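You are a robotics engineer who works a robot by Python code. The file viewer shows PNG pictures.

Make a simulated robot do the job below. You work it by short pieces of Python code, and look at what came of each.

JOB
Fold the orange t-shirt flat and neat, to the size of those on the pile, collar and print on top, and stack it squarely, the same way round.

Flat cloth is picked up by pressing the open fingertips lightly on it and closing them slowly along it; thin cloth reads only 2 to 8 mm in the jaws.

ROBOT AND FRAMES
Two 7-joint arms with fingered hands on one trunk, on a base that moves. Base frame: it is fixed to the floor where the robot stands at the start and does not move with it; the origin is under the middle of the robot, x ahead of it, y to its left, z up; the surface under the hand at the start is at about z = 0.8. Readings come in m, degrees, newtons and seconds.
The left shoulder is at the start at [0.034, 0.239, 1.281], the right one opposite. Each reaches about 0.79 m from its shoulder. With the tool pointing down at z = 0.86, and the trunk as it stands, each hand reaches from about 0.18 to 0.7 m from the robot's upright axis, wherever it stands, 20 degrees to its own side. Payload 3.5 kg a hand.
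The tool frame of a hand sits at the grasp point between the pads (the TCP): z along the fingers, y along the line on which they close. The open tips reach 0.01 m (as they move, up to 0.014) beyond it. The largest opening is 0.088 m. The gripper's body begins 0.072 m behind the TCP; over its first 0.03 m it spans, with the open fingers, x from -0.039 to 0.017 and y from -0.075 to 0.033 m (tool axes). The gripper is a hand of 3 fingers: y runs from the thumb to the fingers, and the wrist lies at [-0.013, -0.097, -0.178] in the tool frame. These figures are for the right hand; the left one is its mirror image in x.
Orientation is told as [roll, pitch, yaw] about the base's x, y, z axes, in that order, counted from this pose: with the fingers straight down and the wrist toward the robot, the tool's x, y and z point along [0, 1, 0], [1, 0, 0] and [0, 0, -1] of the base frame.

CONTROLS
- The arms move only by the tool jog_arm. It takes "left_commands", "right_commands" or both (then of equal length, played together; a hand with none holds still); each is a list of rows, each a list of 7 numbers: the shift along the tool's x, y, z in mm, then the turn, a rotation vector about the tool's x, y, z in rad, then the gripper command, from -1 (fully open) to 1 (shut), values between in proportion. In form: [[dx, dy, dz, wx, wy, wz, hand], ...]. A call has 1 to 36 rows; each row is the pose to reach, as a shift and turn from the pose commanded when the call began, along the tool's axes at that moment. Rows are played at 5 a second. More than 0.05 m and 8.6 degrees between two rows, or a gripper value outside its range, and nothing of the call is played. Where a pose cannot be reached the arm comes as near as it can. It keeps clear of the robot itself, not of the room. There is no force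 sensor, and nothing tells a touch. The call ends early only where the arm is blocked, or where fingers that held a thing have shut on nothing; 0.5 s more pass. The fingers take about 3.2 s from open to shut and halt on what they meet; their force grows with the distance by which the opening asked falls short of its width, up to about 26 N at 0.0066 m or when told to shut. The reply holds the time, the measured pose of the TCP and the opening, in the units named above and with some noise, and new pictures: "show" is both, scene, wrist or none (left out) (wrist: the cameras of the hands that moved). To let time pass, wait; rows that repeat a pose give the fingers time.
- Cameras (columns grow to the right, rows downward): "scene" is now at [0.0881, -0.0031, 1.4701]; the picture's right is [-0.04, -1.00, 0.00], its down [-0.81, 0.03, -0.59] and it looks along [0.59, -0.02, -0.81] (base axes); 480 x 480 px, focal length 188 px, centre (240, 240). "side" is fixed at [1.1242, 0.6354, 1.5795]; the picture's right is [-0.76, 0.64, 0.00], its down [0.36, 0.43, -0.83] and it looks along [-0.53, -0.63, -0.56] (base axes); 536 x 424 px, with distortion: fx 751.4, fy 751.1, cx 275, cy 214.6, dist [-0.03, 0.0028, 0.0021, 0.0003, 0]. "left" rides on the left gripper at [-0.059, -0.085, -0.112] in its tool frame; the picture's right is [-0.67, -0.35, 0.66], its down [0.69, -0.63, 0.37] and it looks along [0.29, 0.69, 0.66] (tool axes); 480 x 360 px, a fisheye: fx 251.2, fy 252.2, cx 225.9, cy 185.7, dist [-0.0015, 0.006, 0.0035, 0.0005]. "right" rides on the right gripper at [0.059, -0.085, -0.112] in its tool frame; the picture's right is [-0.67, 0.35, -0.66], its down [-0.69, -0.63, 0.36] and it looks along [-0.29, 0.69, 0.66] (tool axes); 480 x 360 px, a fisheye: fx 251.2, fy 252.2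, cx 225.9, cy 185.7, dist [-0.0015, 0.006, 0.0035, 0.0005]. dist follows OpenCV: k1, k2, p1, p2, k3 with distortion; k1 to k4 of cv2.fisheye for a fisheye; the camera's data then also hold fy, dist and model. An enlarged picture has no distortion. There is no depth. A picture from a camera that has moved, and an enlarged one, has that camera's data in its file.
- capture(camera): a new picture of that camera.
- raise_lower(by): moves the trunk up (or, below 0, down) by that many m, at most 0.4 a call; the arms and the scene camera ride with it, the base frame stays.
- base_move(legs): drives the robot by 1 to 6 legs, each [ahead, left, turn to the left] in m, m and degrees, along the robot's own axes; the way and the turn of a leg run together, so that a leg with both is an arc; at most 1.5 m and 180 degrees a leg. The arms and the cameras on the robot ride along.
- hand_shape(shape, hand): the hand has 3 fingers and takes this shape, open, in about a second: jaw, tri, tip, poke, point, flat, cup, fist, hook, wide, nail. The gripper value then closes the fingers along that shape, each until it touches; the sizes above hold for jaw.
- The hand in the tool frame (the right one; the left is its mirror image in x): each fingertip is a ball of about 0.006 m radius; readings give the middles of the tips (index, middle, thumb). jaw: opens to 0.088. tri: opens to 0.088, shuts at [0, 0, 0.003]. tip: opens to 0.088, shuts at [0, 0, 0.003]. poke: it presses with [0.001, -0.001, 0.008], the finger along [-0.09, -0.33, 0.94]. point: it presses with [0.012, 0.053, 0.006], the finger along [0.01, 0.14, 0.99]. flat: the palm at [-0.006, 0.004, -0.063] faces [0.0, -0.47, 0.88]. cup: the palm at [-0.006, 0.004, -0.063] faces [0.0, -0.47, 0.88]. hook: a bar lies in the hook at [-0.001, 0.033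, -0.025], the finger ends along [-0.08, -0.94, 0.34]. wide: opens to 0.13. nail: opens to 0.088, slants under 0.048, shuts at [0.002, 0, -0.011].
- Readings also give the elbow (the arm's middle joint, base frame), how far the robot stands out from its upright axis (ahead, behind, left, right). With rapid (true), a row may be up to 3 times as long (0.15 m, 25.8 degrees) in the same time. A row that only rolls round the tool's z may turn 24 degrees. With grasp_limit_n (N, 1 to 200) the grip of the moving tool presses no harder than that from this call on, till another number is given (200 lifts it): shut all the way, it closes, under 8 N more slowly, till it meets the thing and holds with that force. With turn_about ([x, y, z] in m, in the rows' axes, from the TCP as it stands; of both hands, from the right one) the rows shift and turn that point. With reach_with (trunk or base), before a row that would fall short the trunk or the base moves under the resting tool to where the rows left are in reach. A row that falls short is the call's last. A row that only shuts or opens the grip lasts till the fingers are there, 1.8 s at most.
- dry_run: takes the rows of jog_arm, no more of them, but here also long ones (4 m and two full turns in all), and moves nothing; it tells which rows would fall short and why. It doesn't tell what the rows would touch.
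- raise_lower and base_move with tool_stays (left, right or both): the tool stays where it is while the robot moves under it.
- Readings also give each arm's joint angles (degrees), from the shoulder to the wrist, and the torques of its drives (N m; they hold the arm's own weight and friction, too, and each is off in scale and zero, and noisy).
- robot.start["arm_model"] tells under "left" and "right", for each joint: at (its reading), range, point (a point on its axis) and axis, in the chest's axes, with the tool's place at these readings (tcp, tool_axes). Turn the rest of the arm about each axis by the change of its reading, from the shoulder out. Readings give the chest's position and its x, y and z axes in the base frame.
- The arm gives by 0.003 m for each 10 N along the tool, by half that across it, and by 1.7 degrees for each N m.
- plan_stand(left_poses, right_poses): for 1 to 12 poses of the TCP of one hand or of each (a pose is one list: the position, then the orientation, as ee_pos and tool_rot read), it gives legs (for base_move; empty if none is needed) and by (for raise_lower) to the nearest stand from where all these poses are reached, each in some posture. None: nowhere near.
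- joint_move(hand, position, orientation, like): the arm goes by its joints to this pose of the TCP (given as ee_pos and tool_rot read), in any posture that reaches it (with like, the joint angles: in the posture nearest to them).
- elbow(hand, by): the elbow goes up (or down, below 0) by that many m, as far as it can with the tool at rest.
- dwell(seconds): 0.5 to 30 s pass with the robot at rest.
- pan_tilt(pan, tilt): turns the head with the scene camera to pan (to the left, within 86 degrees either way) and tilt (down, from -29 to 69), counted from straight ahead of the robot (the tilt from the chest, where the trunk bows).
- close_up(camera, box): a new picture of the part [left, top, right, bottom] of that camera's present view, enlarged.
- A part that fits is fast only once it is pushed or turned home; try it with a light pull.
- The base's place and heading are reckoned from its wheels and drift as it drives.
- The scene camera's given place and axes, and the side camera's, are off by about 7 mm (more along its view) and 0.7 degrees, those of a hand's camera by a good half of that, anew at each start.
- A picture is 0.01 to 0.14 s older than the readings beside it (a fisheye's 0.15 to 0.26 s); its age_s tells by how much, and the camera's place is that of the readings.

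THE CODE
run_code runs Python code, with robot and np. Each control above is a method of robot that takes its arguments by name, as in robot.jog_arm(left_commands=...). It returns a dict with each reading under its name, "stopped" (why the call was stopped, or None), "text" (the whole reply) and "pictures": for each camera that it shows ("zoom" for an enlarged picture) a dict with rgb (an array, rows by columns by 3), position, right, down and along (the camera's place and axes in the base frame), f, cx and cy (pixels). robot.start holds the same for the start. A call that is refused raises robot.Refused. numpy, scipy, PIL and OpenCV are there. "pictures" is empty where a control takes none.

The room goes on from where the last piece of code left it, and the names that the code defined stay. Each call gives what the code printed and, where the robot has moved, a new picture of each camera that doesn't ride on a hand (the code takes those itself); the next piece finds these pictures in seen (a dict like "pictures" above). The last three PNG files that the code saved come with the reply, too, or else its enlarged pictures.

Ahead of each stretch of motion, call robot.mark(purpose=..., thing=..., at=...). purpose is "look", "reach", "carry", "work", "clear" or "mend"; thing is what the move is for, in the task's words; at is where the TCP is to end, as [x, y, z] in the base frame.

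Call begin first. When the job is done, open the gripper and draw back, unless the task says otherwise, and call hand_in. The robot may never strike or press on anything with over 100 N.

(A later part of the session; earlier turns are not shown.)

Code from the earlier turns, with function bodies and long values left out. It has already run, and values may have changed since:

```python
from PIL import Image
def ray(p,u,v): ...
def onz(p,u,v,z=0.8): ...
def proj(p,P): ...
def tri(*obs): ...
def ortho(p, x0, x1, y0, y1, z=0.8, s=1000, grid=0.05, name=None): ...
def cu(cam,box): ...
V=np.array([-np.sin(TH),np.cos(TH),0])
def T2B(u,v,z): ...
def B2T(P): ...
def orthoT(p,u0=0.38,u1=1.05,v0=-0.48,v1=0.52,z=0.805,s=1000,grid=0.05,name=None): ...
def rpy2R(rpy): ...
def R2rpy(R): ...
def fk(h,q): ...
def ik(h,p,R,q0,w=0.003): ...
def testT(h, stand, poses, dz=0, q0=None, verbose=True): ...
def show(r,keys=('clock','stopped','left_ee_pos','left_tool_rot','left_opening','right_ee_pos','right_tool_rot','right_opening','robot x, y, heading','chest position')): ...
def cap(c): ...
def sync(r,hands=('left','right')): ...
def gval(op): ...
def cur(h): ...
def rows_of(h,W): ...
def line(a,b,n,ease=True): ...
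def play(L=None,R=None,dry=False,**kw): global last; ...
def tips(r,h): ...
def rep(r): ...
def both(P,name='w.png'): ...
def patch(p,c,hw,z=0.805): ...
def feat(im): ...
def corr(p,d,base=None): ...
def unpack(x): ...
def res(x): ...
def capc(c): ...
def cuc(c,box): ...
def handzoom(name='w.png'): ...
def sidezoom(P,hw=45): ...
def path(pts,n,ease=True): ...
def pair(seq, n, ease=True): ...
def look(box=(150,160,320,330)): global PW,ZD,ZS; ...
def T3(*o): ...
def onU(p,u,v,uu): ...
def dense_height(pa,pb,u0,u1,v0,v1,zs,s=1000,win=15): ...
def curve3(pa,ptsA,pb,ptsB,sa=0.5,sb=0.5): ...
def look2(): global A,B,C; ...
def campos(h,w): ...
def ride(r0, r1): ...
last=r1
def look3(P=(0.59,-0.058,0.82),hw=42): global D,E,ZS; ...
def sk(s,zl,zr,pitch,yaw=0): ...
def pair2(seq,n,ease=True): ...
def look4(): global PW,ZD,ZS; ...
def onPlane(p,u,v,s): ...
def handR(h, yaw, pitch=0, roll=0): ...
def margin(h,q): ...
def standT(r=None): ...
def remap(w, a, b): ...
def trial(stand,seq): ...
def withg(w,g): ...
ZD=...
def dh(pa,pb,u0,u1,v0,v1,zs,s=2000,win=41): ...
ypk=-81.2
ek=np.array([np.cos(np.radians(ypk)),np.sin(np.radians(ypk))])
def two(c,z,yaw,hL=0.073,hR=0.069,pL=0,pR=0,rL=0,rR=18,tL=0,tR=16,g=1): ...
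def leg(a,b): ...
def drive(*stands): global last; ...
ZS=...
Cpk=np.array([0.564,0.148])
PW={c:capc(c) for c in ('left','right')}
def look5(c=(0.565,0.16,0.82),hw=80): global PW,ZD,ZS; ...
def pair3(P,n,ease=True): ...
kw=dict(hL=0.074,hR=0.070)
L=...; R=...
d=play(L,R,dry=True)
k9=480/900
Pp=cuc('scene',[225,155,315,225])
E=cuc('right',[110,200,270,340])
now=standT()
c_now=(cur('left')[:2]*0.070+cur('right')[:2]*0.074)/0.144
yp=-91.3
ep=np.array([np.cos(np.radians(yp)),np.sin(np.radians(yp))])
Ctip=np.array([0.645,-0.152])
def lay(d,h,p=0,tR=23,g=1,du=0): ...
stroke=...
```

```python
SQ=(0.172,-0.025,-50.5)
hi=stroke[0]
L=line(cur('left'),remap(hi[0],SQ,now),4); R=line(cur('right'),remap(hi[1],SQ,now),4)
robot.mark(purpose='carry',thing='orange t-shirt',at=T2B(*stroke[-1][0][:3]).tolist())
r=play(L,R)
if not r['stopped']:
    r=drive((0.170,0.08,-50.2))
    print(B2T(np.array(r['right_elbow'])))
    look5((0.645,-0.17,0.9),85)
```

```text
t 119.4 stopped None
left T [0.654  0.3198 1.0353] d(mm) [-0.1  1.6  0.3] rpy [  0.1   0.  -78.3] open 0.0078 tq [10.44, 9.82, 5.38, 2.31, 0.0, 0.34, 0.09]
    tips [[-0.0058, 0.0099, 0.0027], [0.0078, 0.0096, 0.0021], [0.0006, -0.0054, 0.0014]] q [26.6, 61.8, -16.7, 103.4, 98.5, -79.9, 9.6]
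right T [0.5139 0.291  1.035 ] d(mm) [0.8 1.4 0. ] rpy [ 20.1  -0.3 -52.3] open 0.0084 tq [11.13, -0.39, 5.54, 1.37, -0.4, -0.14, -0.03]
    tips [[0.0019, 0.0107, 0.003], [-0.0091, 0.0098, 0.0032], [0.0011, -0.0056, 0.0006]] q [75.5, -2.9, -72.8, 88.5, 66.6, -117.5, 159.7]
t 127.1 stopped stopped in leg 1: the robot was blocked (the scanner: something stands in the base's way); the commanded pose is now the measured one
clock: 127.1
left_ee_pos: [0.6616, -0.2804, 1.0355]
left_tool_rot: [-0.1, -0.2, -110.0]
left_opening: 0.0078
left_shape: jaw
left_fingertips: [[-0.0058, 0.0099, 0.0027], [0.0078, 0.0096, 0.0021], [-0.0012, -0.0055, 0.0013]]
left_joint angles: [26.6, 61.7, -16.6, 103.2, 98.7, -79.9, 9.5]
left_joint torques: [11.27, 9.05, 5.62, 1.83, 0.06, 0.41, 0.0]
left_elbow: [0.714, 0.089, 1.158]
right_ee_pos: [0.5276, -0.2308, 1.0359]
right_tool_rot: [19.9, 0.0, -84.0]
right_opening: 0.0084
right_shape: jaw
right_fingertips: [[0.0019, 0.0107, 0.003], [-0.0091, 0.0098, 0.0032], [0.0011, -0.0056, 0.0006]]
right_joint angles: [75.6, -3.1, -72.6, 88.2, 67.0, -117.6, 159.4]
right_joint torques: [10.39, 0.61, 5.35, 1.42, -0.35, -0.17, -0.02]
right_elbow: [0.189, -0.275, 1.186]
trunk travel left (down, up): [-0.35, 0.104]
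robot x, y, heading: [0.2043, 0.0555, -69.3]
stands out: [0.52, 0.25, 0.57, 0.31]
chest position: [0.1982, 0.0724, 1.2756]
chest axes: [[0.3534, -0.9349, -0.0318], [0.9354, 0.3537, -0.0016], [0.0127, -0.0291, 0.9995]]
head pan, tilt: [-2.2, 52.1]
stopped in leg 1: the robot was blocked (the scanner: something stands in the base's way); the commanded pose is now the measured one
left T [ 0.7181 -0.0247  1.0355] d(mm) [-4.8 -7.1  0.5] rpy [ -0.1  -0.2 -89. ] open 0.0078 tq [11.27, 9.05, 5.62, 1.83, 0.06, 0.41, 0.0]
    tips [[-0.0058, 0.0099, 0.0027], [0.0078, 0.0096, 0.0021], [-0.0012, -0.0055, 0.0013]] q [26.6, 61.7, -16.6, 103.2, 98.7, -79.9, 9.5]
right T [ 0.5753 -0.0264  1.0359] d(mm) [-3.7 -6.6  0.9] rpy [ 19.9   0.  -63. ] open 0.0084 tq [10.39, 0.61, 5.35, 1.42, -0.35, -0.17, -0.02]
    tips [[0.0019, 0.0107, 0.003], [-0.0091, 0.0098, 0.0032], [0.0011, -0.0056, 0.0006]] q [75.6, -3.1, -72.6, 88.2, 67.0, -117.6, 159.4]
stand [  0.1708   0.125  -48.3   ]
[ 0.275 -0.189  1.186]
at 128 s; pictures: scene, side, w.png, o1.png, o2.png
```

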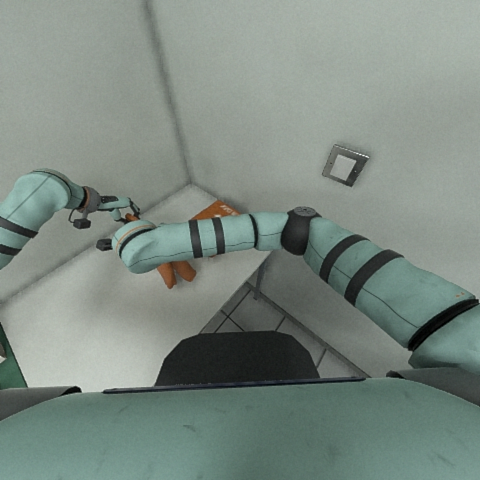

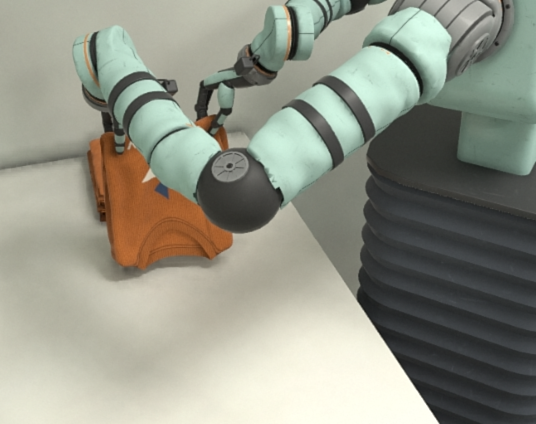

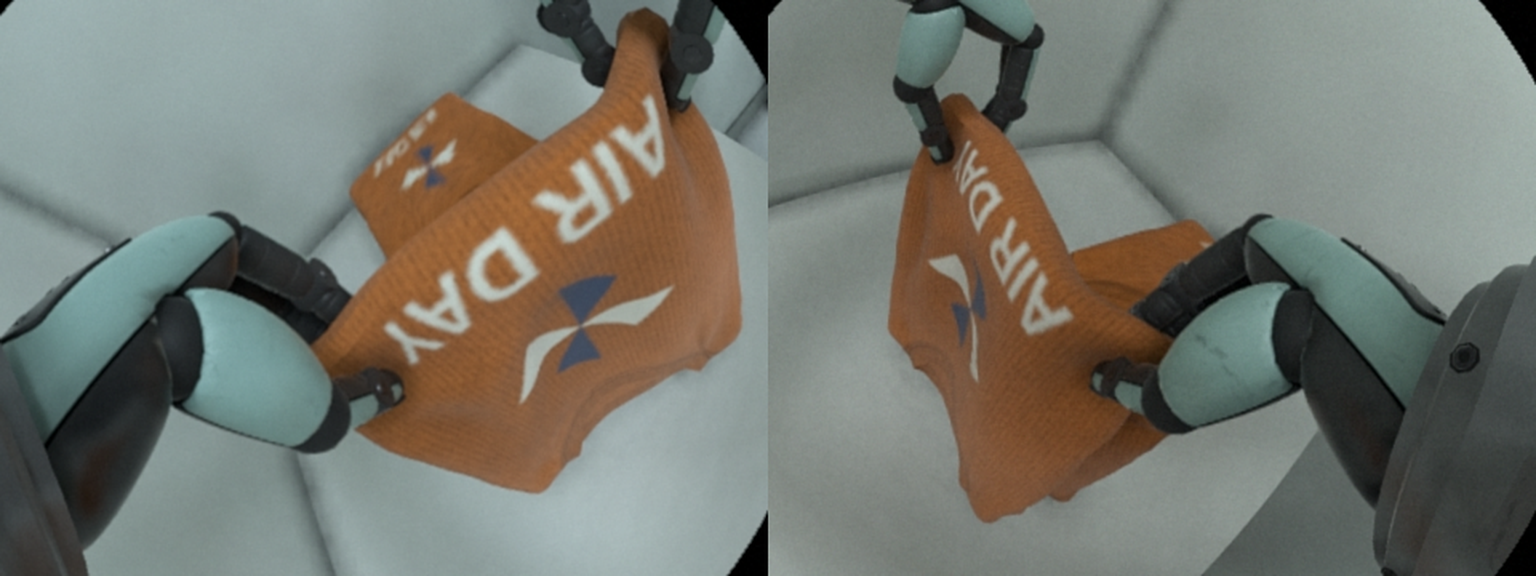

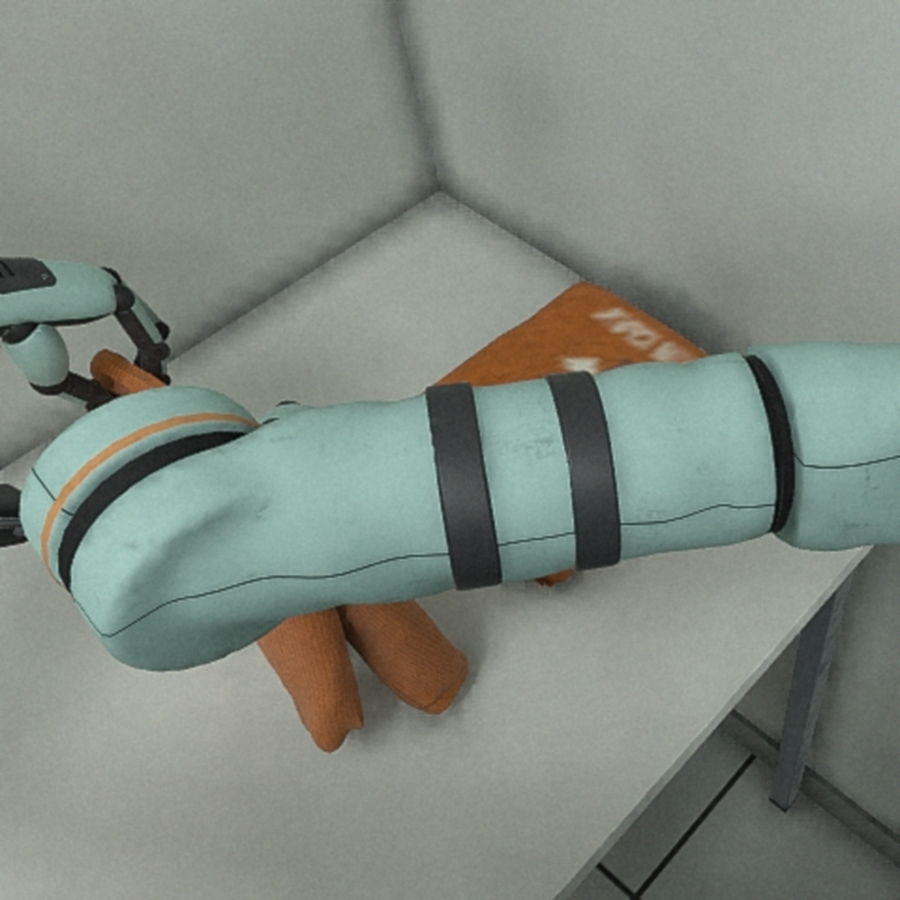

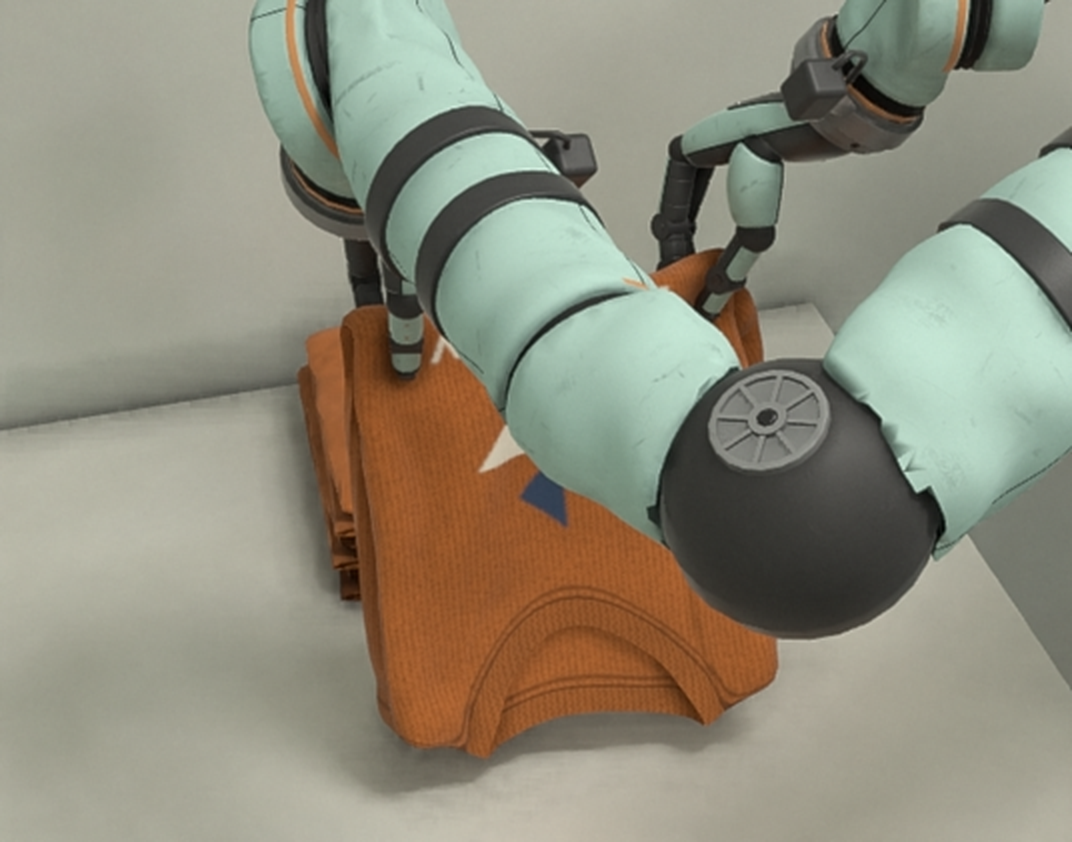

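```python
sync(last)
sc=capc('scene')
a=orthoT(sc,0.3,1.05,-0.5,0.25,z=0.802,s=1000,grid=0.05); 
PLc=cuc('left',[210,15,400,190])
b=orthoT(PLc,0.5,0.8,-0.45,-0.15,z=0.861,s=2500,grid=0.02); c=orthoT(ZS,0.5,0.8,-0.45,-0.15,z=0.861,s=2500,grid=0.02)
Image.fromarray(a).save('o1.png'); Image.fromarray(np.hstack([b,c])).save('o2.png')
print('table corner far',B2T(onz(ZS,441*k9,191*k9,0.802)),'edge',B2T(onz(ZS,555*k9,897*k9,0.802)),B2T(onz(ZS,860*k9,552*k9,0.802)),'corner by left',B2T(onz(PW['left'],521/1.6,46/1.6,0.802)))
print('pile logo',B2T(onz(PW['left'],430/1.6,165/1.6,0.86)))
```

```text
table corner far [ 0.9909 -0.4436  0.802 ] edge [ 0.3987 -0.0084  0.802 ] [ 0.395 -0.35   0.802] corner by left [ 0.3985 -0.4348  0.802 ]
pile logo [ 0.6387 -0.3104  0.86  ]
at 128 s; pictures: o1.png, o2.png
```

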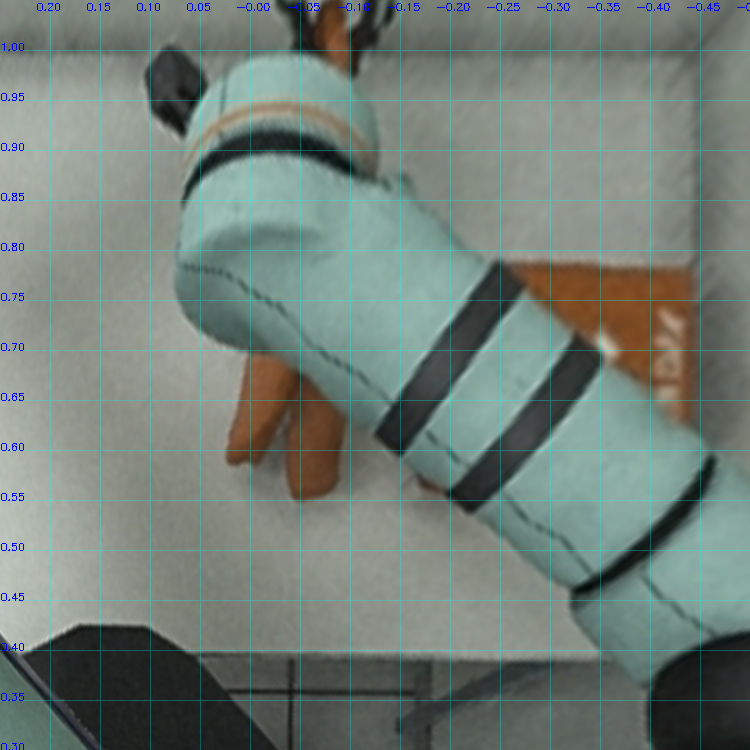

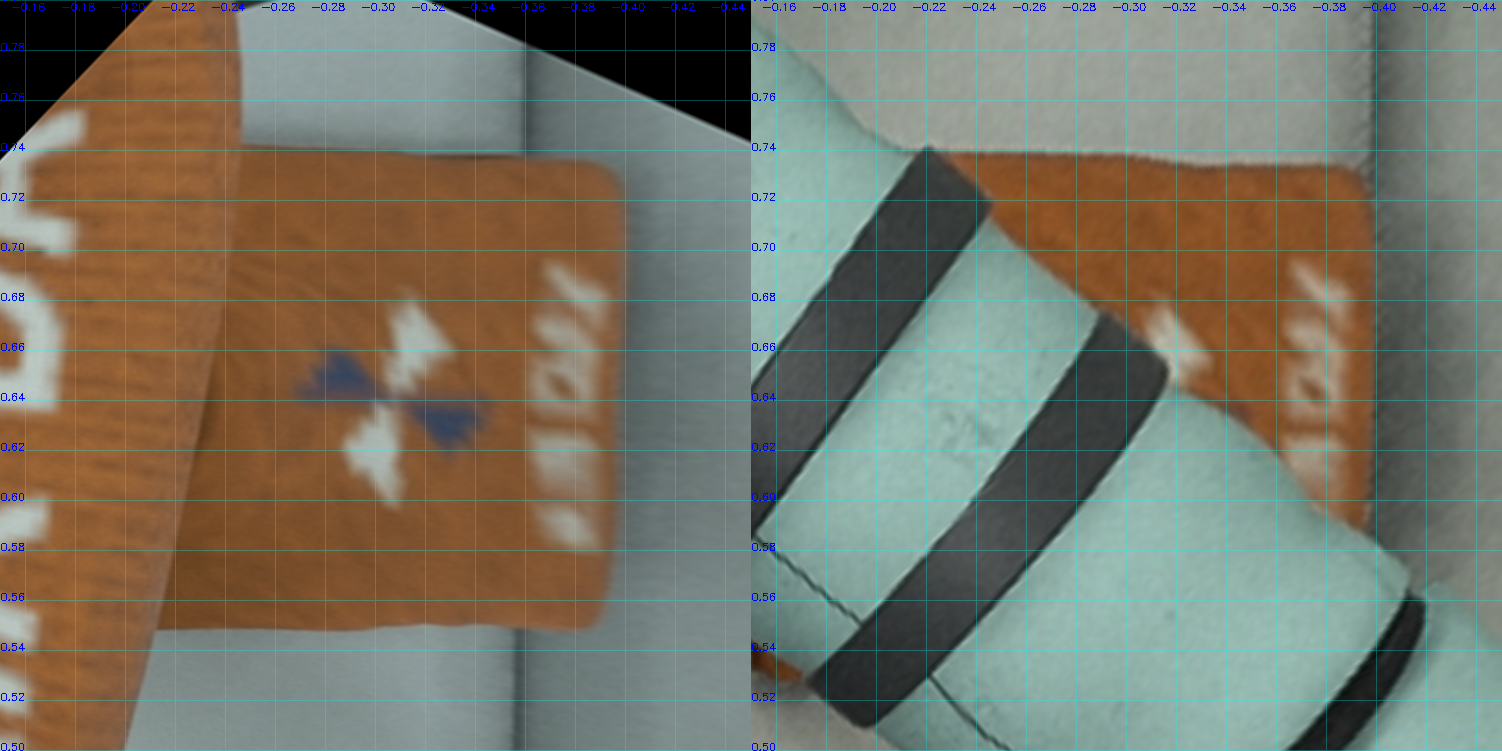

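```python
Ctip=np.array([0.647,-0.150]); now=standT()
stroke=[lay(0.035,0.172,tR=26),lay(0.07,0.125,tR=25),lay(0.125,0.07,2,tR=22),lay(0.17,0.032,5,tR=19),lay(0.205,0.018,8,tR=17)]
for SQ in [(0.158,-0.03,-50.5),(0.158,-0.02,-52.0),(0.158,-0.015,-50.0)]:
    Ls=[remap(p[0],SQ,now) for p in stroke]; Rs=[remap(p[1],SQ,now) for p in stroke]
    print(SQ,robot.dry_run(left_commands=rows_of('left',Ls),right_commands=rows_of('right',Rs))['text'].split('\n')[0],np.round(Ls[0][:3],3),np.round(Rs[0][:3],3))
    a=testT('left',SQ,[stroke[-1][0][:6]],q0=np.array([40,25,-28,55,75,-65,-15.]))
    for q0 in ([45,0,-60,65,20,-85,125.],[70,5,-85,65,60,-85,140.],[90,0,-110,65,80,-70,150.]): b=testT('right',SQ,[stroke[-1][1][:6]],q0=np.array(q0))
```

```text
(0.158, -0.03, -50.5) every row is in reach [ 0.739 -0.01   1.032] [ 0.595 -0.012  1.032]
left [  0.716  -0.357   0.878   0.      8.    -91.3  ] q [ 52.  24. -27.  41.  77. -69. -17.] err 0.000 0.0 elbow [ 0.58 -0.05  1.12] wr [ 0.73 -0.29  1.07]
right [  0.572  -0.353   0.878  20.      8.    -74.3  ] q [ 52.  -5. -53.  56.  31. -80. 119.] err 0.000 0.0 elbow [ 0.2  -0.32  1.09] wr [ 0.48 -0.3   1.05]
right [  0.572  -0.353   0.878  20.      8.    -74.3  ] q [ 69.   2. -84.  56.  55. -71. 137.] err 0.000 0.0 elbow [ 0.22 -0.37  1.15] wr [ 0.48 -0.3   1.05]
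right [  0.572  -0.353   0.878  20.      8.    -74.3  ] q [  84.    0. -110.   56.   72.  -56.  146.] err 0.000 0.0 elbow [ 0.25 -0.36  1.21] wr [ 0.48 -0.3   1.05]
(0.158, -0.02, -52.0) every row is in reach [ 0.743 -0.005  1.032] [ 0.599 -0.011  1.032]
left [  0.716  -0.357   0.878   0.      8.    -91.3  ] q [ 52.  25. -26.  40.  77. -69. -17.] err 0.000 0.0 elbow [ 0.58 -0.05  1.12] wr [ 0.73 -0.29  1.07]
right [  0.572  -0.353   0.878  20.      8.    -74.3  ] q [ 53.  -6. -53.  52.  32. -78. 117.] err 0.000 0.0 elbow [ 0.2  -0.31  1.1 ] wr [ 0.48 -0.3   1.05]
right [  0.572  -0.353   0.878  20.      8.    -74.3  ] q [ 70.   1. -84.  53.  55. -68. 133.] err 0.000 0.0 elbow [ 0.22 -0.35  1.16] wr [ 0.48 -0.3   1.05]
right [  0.572  -0.353   0.878  20.      8.    -74.3  ] q [  84.   -1. -110.   53.   73.  -55.  142.] err 0.000 0.0 elbow [ 0.25 -0.35  1.21] wr [ 0.48 -0.3   1.05]
(0.158, -0.015, -50.0) every row is in reach [ 0.738 -0.03   1.032] [ 0.594 -0.031  1.032]
left [  0.716  -0.357   0.878   0.      8.    -91.3  ] q [ 57.  21. -27.  30.  77. -66. -22.] err 0.000 0.0 elbow [ 0.57 -0.06  1.14] wr [ 0.73 -0.29  1.07]
right [  0.572  -0.353   0.878  20.      8.    -74.3  ] q [ 52.  -3. -52.  55.  32. -79. 118.] err 0.000 0.0 elbow [ 0.2  -0.32  1.09] wr [ 0.48 -0.3   1.05]
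right [  0.572  -0.353   0.878  20.      8.    -74.3  ] q [ 69.   4. -84.  56.  55. -70. 135.] err 0.000 0.0 elbow [ 0.22 -0.36  1.16] wr [ 0.48 -0.3   1.05]
right [  0.572  -0.353   0.878  20.      8.    -74.3  ] q [  84.    2. -111.   56.   72.  -55.  144.] err 0.000 0.0 elbow [ 0.25 -0.35  1.21] wr [ 0.48 -0.3   1.05]
at 128 s; pictures: scene, side
```

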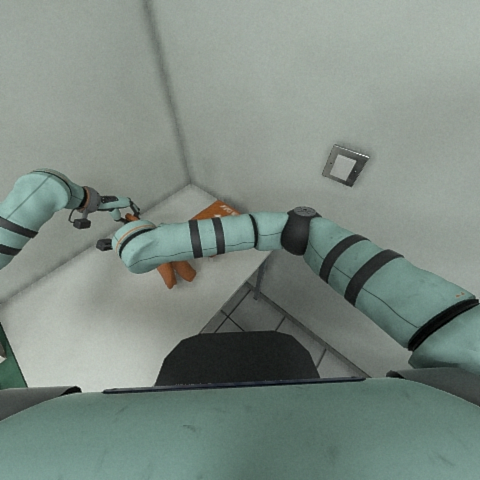

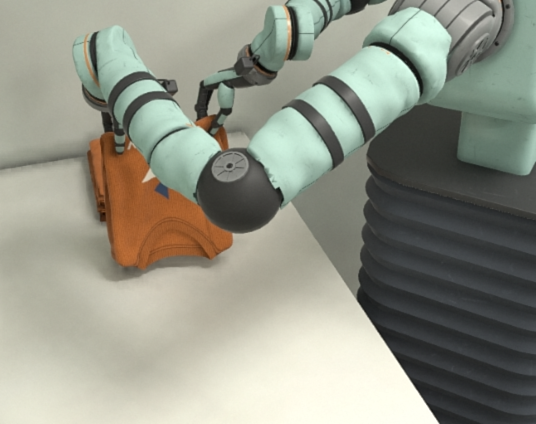

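```python
SQ=(0.158,-0.02,-52.0); hi=stroke[0]
L=line(cur('left'),remap(hi[0],SQ,now),3); R=line(cur('right'),remap(hi[1],SQ,now),3)
robot.mark(purpose='carry',thing='orange t-shirt',at=T2B(*stroke[-1][0][:3]).tolist())
r=play(L,R)
if not r['stopped']:
    r=drive((0.158,0.075,-52.0),SQ)
    print('elbow',B2T(np.array(r['right_elbow'])))
    look5((0.645,-0.2,0.9),85)
```

```text
t 129.1 stopped None
left T [ 0.7422 -0.0046  1.0322] d(mm) [-0.5  0.4  0.2] rpy [  0.1   0.1 -87.9] open 0.0078 tq [10.74, 10.19, 5.6, 2.82, -0.04, 0.38, 0.05]
    tips [[-0.0058, 0.0099, 0.0027], [0.0078, 0.0096, 0.0021], [-0.0012, -0.0055, 0.0013]] q [24.4, 63.4, -14.1, 100.1, 101.0, -79.3, 4.9]
right T [ 0.5988 -0.0107  1.0313] d(mm) [ 0.1  0.3 -0.7] rpy [ 20.1   0.2 -61.7] open 0.0084 tq [10.59, 1.53, 5.5, 1.03, -0.43, -0.11, 0.0]
    tips [[0.0019, 0.0107, 0.003], [-0.0091, 0.0098, 0.0032], [0.0011, -0.0056, 0.0006]] q [81.8, -6.4, -76.3, 80.3, 67.5, -108.1, 156.8]
t 131.4 stopped None
left T [ 0.7208 -0.1857  1.0317] d(mm) [ 0.6 -1.6 -0.3] rpy [  0.1   0.3 -91.7] open 0.0078 tq [10.42, 10.32, 5.96, 2.53, 0.1, 0.43, 0.02]
    tips [[-0.0058, 0.0099, 0.0027], [0.0078, 0.0096, 0.0021], [-0.0012, -0.0055, 0.0013]] q [24.2, 63.5, -14.0, 100.4, 101.0, -79.2, 5.1]
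right T [ 0.5775 -0.1828  1.0315] d(mm) [ 1.2 -1.7 -0.5] rpy [ 20.1   0.2 -65.4] open 0.0084 tq [11.1, 0.72, 5.11, 0.7, -0.28, -0.16, -0.01]
    tips [[0.0019, 0.0107, 0.003], [-0.0091, 0.0098, 0.0032], [0.0011, -0.0056, 0.0006]] q [81.9, -6.3, -76.2, 80.6, 67.7, -108.5, 157.0]
stand [  0.1577  -0.0185 -51.9   ]
elbow [ 0.2606 -0.3188  1.211 ]
at 132 s; pictures: scene, side, w.png, o1.png, o2.png
```

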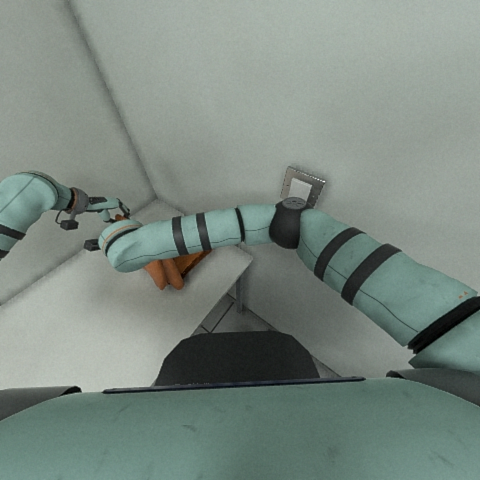

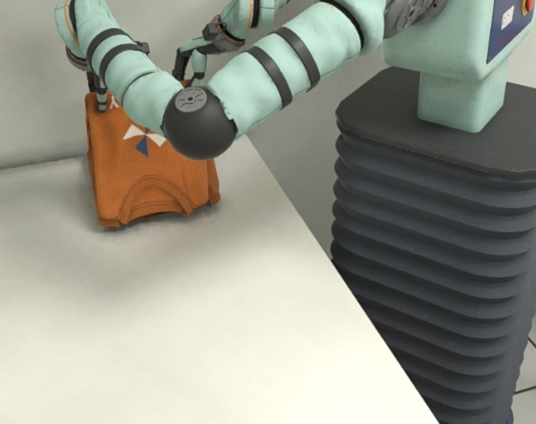

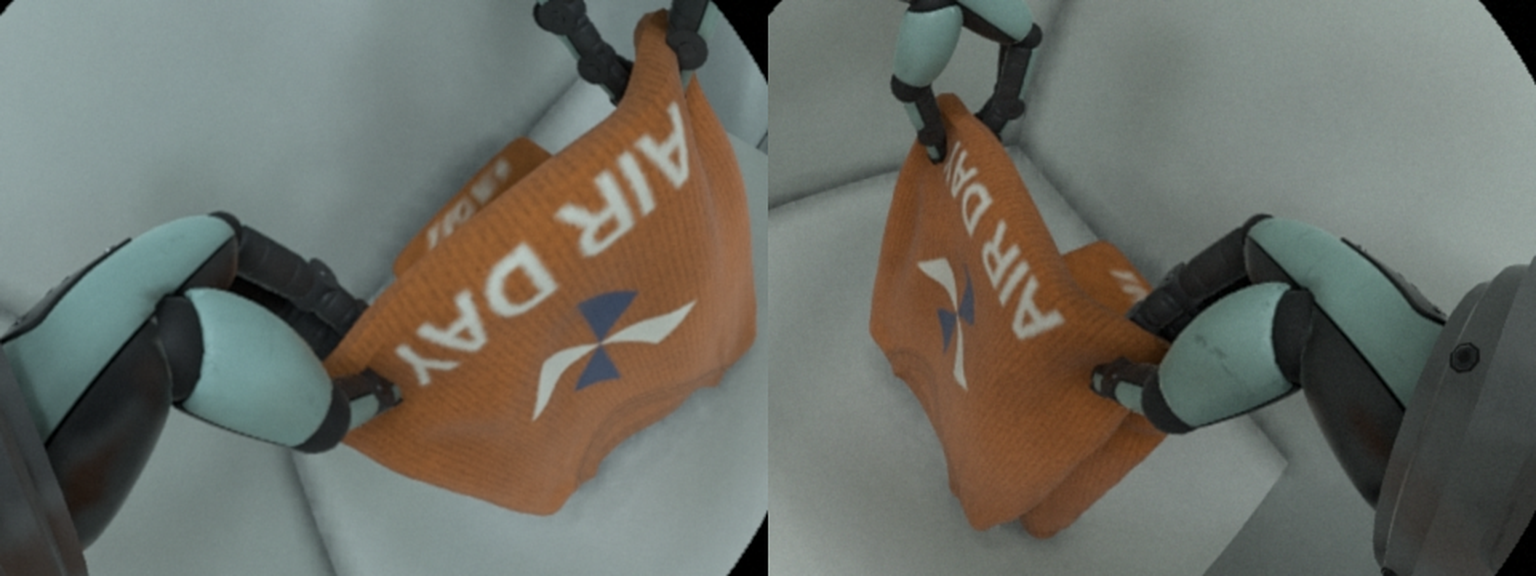

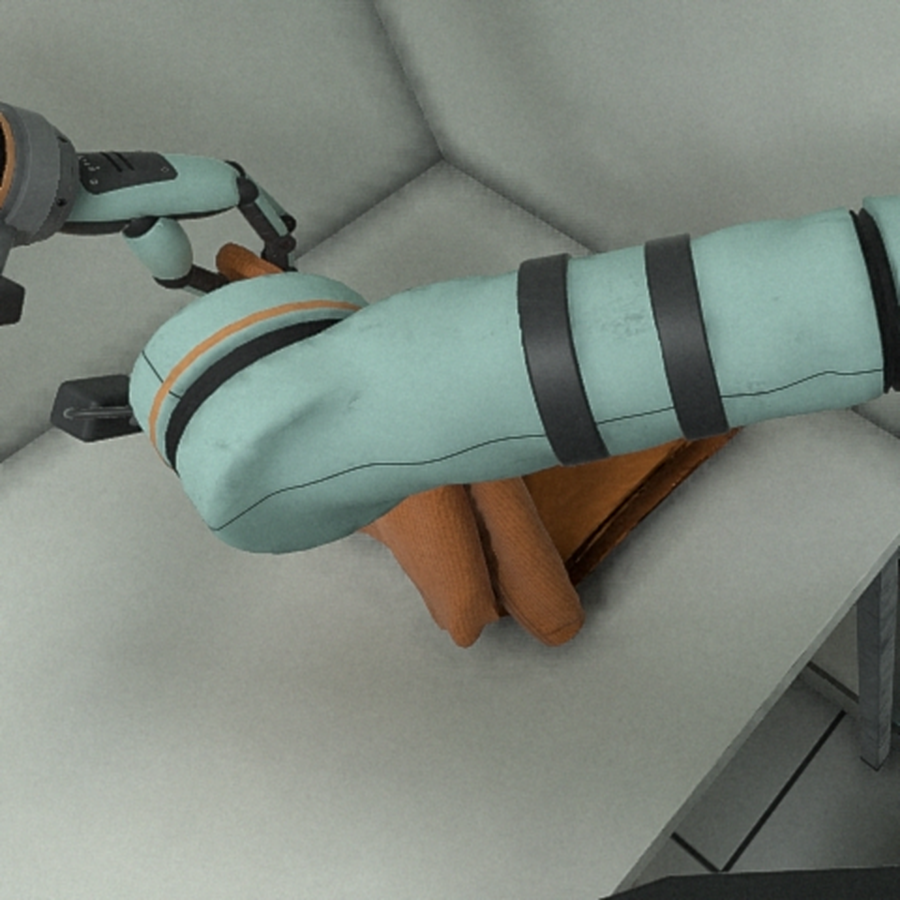

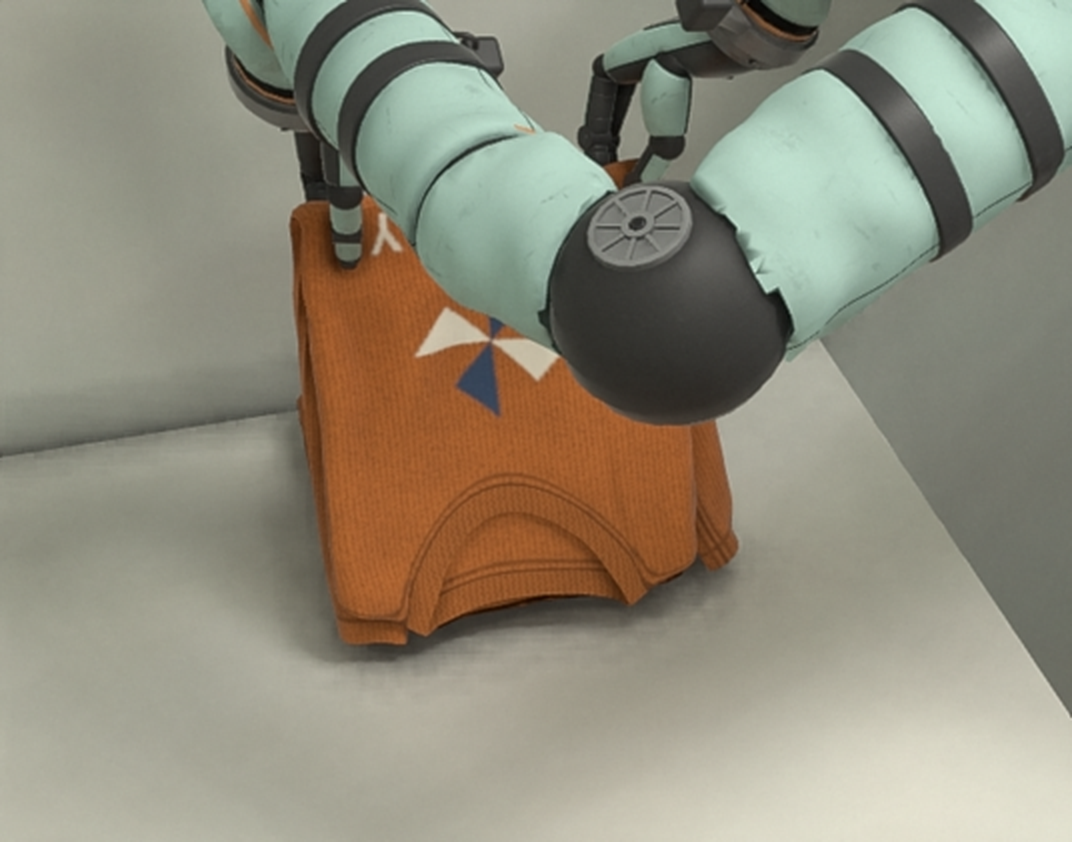

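```python
sc=capc('scene')
def onV(p,u,v,vv):
    o,d=ray(p,u,v); return B2T(o+d*(vv-o@V)/(d@V))
print('switch',[onV(sc,*q,-0.435) for q in [(288,166),(326,180),(315,211),(281,197)]])
print('hem near',T3((ZS,560*k9,645*k9),(PW['right'],(1043-768)/1.6,538/1.6)), T3((ZS,583*k9,620*k9),(ZD,738/2,545/2)))
print('shoulder near',T3((ZS,466*k9,646*k9),(PW['right'],(982-768)/1.6,529/1.6)))
print('shoulder far',T3((ZD,338/2,615/2),(PW['left'],548/1.6,515/1.6)))
print('collar tips',T3((ZD,425/2,637/2),(PW['left'],597/1.6,474/1.6)),T3((ZD,632/2,604/2),(PW['left'],718/1.6,386/1.6)))
print('hem far',[B2T(onz(ZD,342/2,641/2,z)) for z in (0.83,0.84)])
PLc=cuc('left',[225,70,360,185]); PRc=cuc('right',[165,135,260,210])
b=orthoT(PLc,0.5,0.8,-0.45,-0.25,z=0.862,s=2500,grid=0.02); c=orthoT(PRc,0.5,0.8,-0.45,-0.25,z=0.862,s=2500,grid=0.02); d_=orthoT(ZS,0.5,0.8,-0.45,-0.25,z=0.862,s=2500,grid=0.02)
Image.fromarray(np.hstack([b,c,d_])).save('o1.png')
print('corner',B2T(onz(ZS,443*k9,160*k9,0.802)),B2T(onz(PW['right'],(1287-768)/1.6,463/1.6,0.802)))
D=cuc('side',[70,130,240,250]); Image.fromarray(D['rgb']).resize((1072,842),Image.LANCZOS).save('o2.png')
```

```text
switch [array([ 0.3388, -0.435 ,  1.2375]), array([ 0.2556, -0.435 ,  1.2384]), array([ 0.2498, -0.435 ,  1.1558]), array([ 0.3381, -0.435 ,  1.1524])]
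hem near (array([ 0.5275, -0.1578,  0.8214]), array([0.0019, 0.0019])) (array([ 0.5261, -0.1791,  0.8133]), array([0.0062, 0.0062]))
shoulder near (array([ 0.561 , -0.1188,  0.852 ]), array([0.0016, 0.0016]))
shoulder far (array([ 0.7525, -0.1184,  0.8487]), array([0.0021, 0.0021]))
collar tips (array([ 0.7101, -0.122 ,  0.8232]), array([0.0007, 0.0007])) (array([ 0.6016, -0.1064,  0.8305]), array([0.0015, 0.0015]))
hem far [array([ 0.7541, -0.1227,  0.83  ]), array([ 0.7551, -0.1078,  0.84  ])]
corner [ 0.9929 -0.4416  0.802 ] [ 0.3945 -0.4344  0.802 ]
at 132 s; pictures: o1.png, o2.png
```

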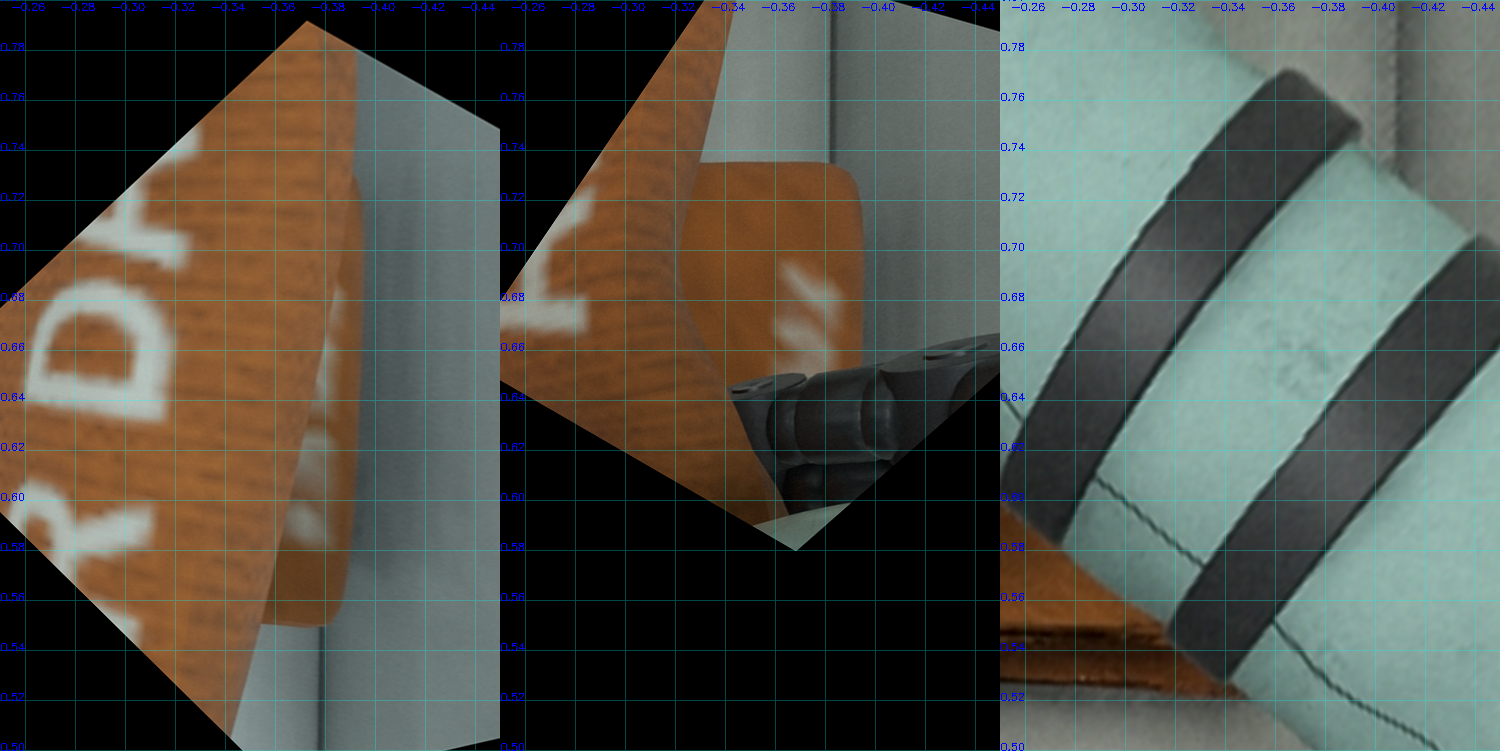

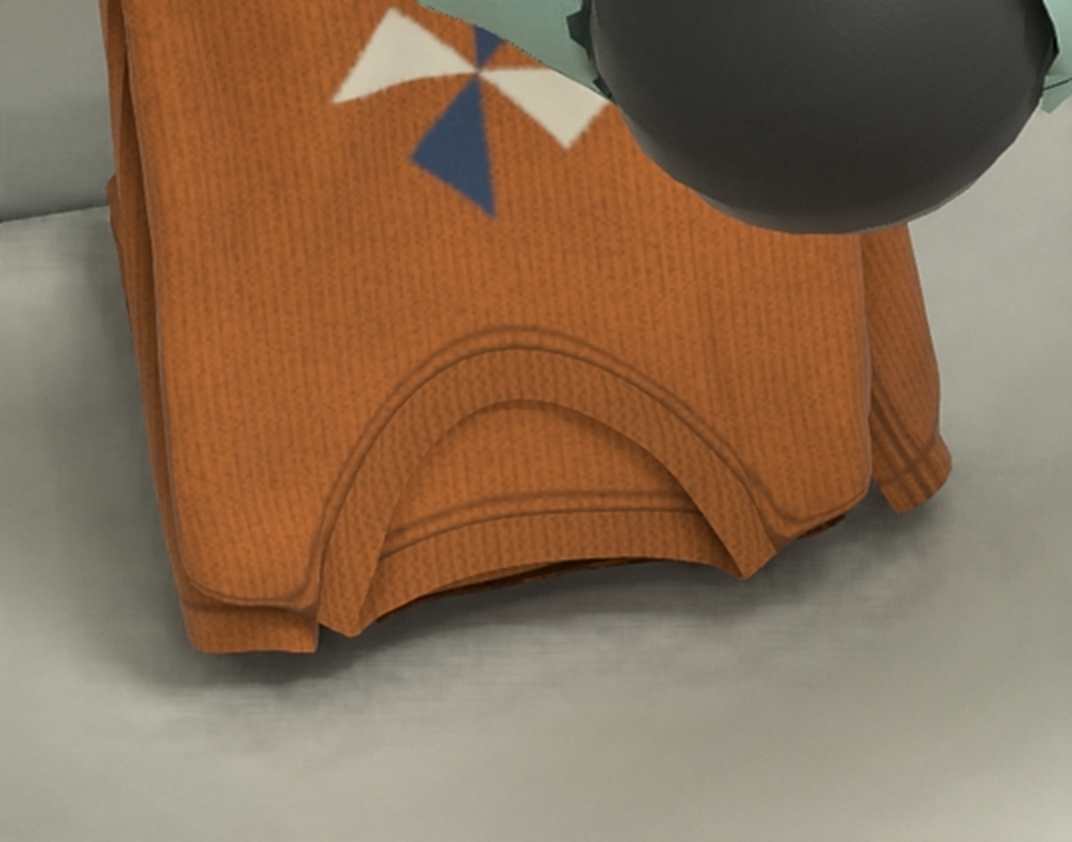

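```python
D=cuc('side',[170,150,240,220]); Image.fromarray(D['rgb']).resize((1072,842),Image.LANCZOS).save('o1.png')
E=cuc('right',[115,240,260,350]); Image.fromarray(E['rgb']).resize((900,900),Image.LANCZOS).save('o2.png')
F=cuc('scene',[148,250,198,300]); Image.fromarray(F['rgb']).resize((900,900),Image.LANCZOS).save('o3.png')
```

```text
at 132 s; pictures: o1.png, o2.png, o3.png
```

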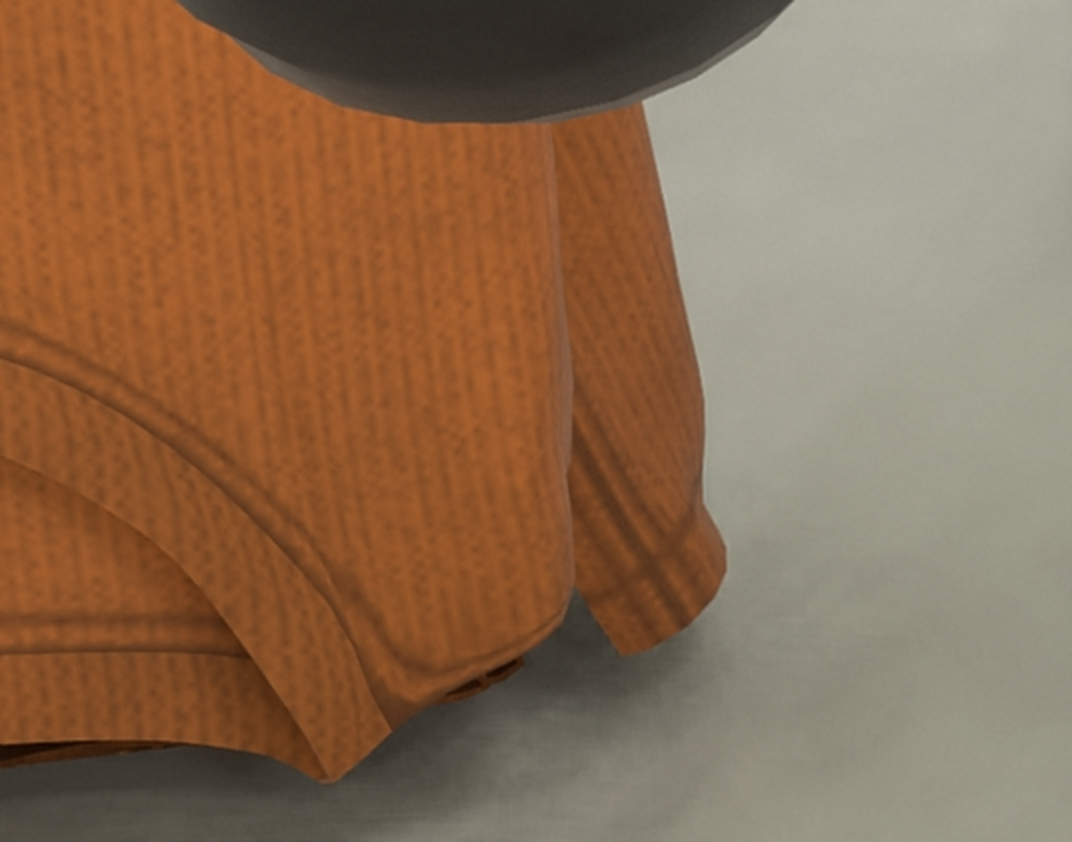

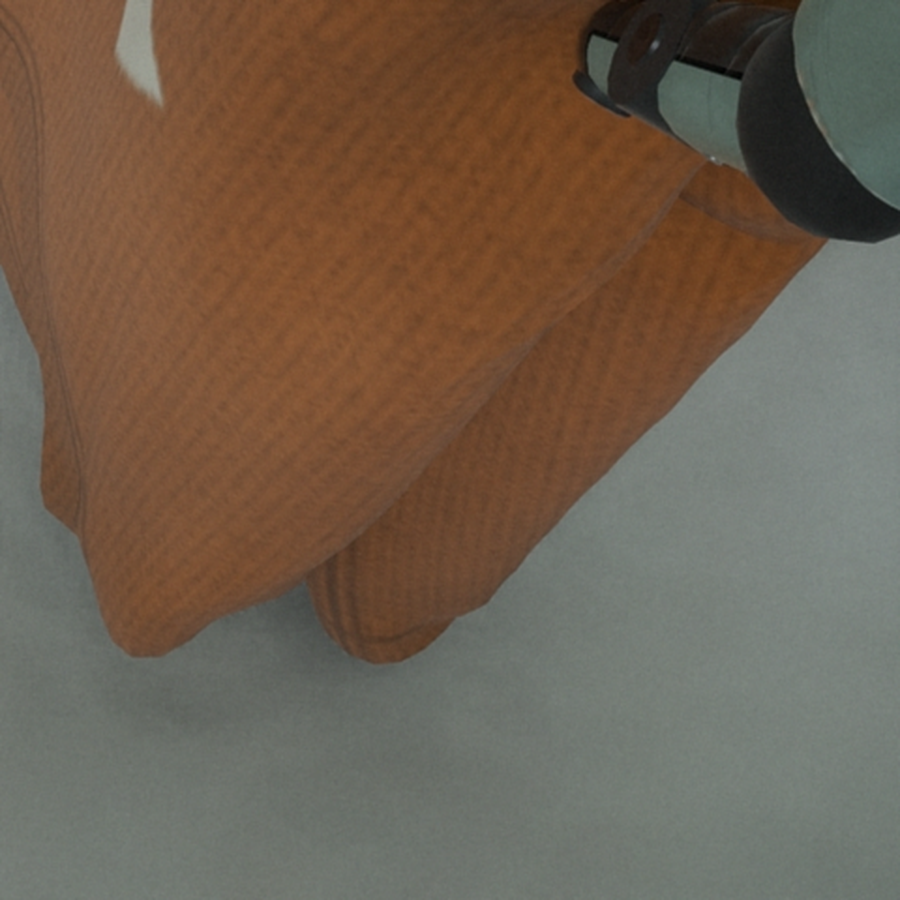

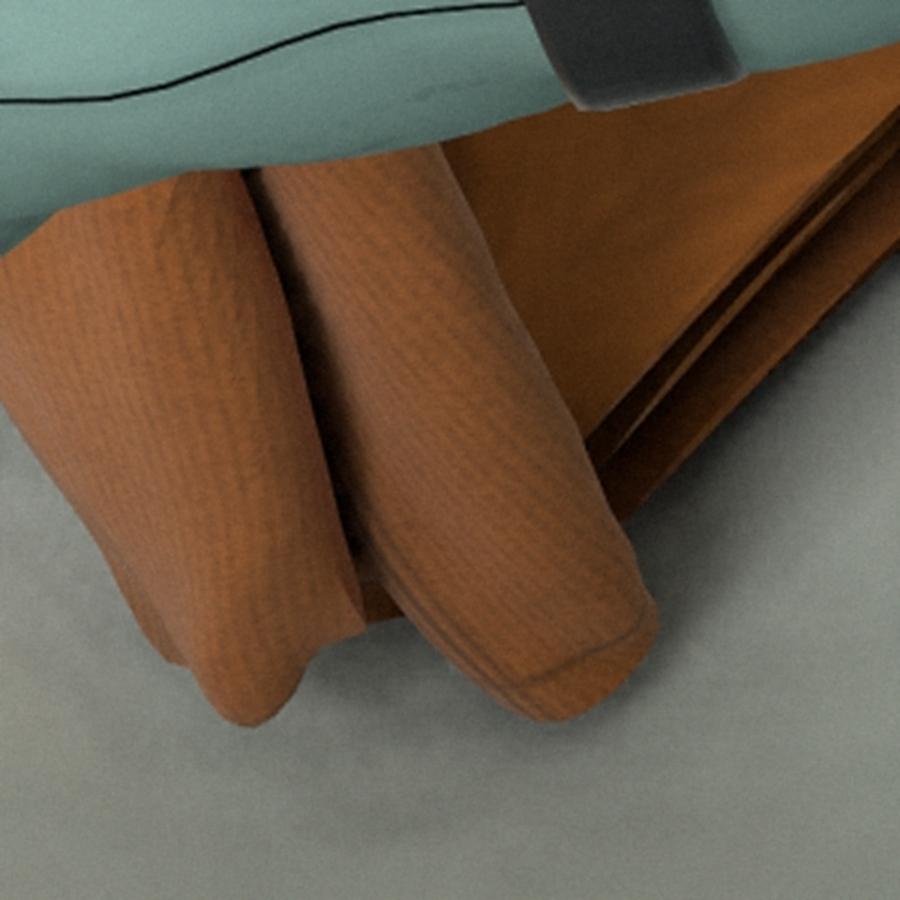

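```python
sync(last)
L,R=pair3([lay(0.068,0.128,tR=25),lay(0.122,0.074,2,tR=22),lay(0.15,0.05,4,tR=20)],12)
d=play(L,R,dry=True)
if 'every row is in reach' in d['text']:
    r=play(L,R); print('elbow',B2T(np.array(r['right_elbow'])))
    look5((0.645,-0.24,0.88),60)
```

```text
every row is in reach
left fingertips at the last pose, as now bent (base frame): [[0.554, -0.543, 0.907], [0.567, -0.548, 0.908], [0.564, -0.531, 0.91]]
right fingertips at the last pose, as now bent (base frame): [[0.432, -0.493, 0.908], [0.421, -0.491, 0.906], [0.431, -0.477, 0.911]]
t 135.9 stopped None
left T [ 0.7177 -0.2985  0.9108] d(mm) [0.1 3.1 0.8] rpy [ -0.1   3.7 -91.3] open 0.0078 tq [13.34, 7.84, 4.44, 3.68, 0.1, 0.37, -0.08]
    tips [[-0.0058, 0.0099, 0.0027], [0.0078, 0.0096, 0.0021], [-0.0012, -0.0055, 0.0013]] q [39.0, 39.1, -27.2, 69.8, 82.8, -72.0, -4.8]
right T [ 0.5734 -0.2959  0.911 ] d(mm) [-0.2  2.5  1. ] rpy [ 20.    3.9 -71.5] open 0.0084 tq [11.76, 1.63, 4.5, 0.46, -0.28, -0.17, -0.03]
    tips [[0.0026, 0.0105, 0.003], [-0.0091, 0.0098, 0.0032], [0.0011, -0.0056, 0.0006]] q [74.7, 1.0, -88.2, 66.9, 57.0, -80.0, 146.8]
elbow [ 0.2282 -0.3516  1.176 ]
at 136 s; pictures: scene, side, w.png, o1.png, o2.png
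```

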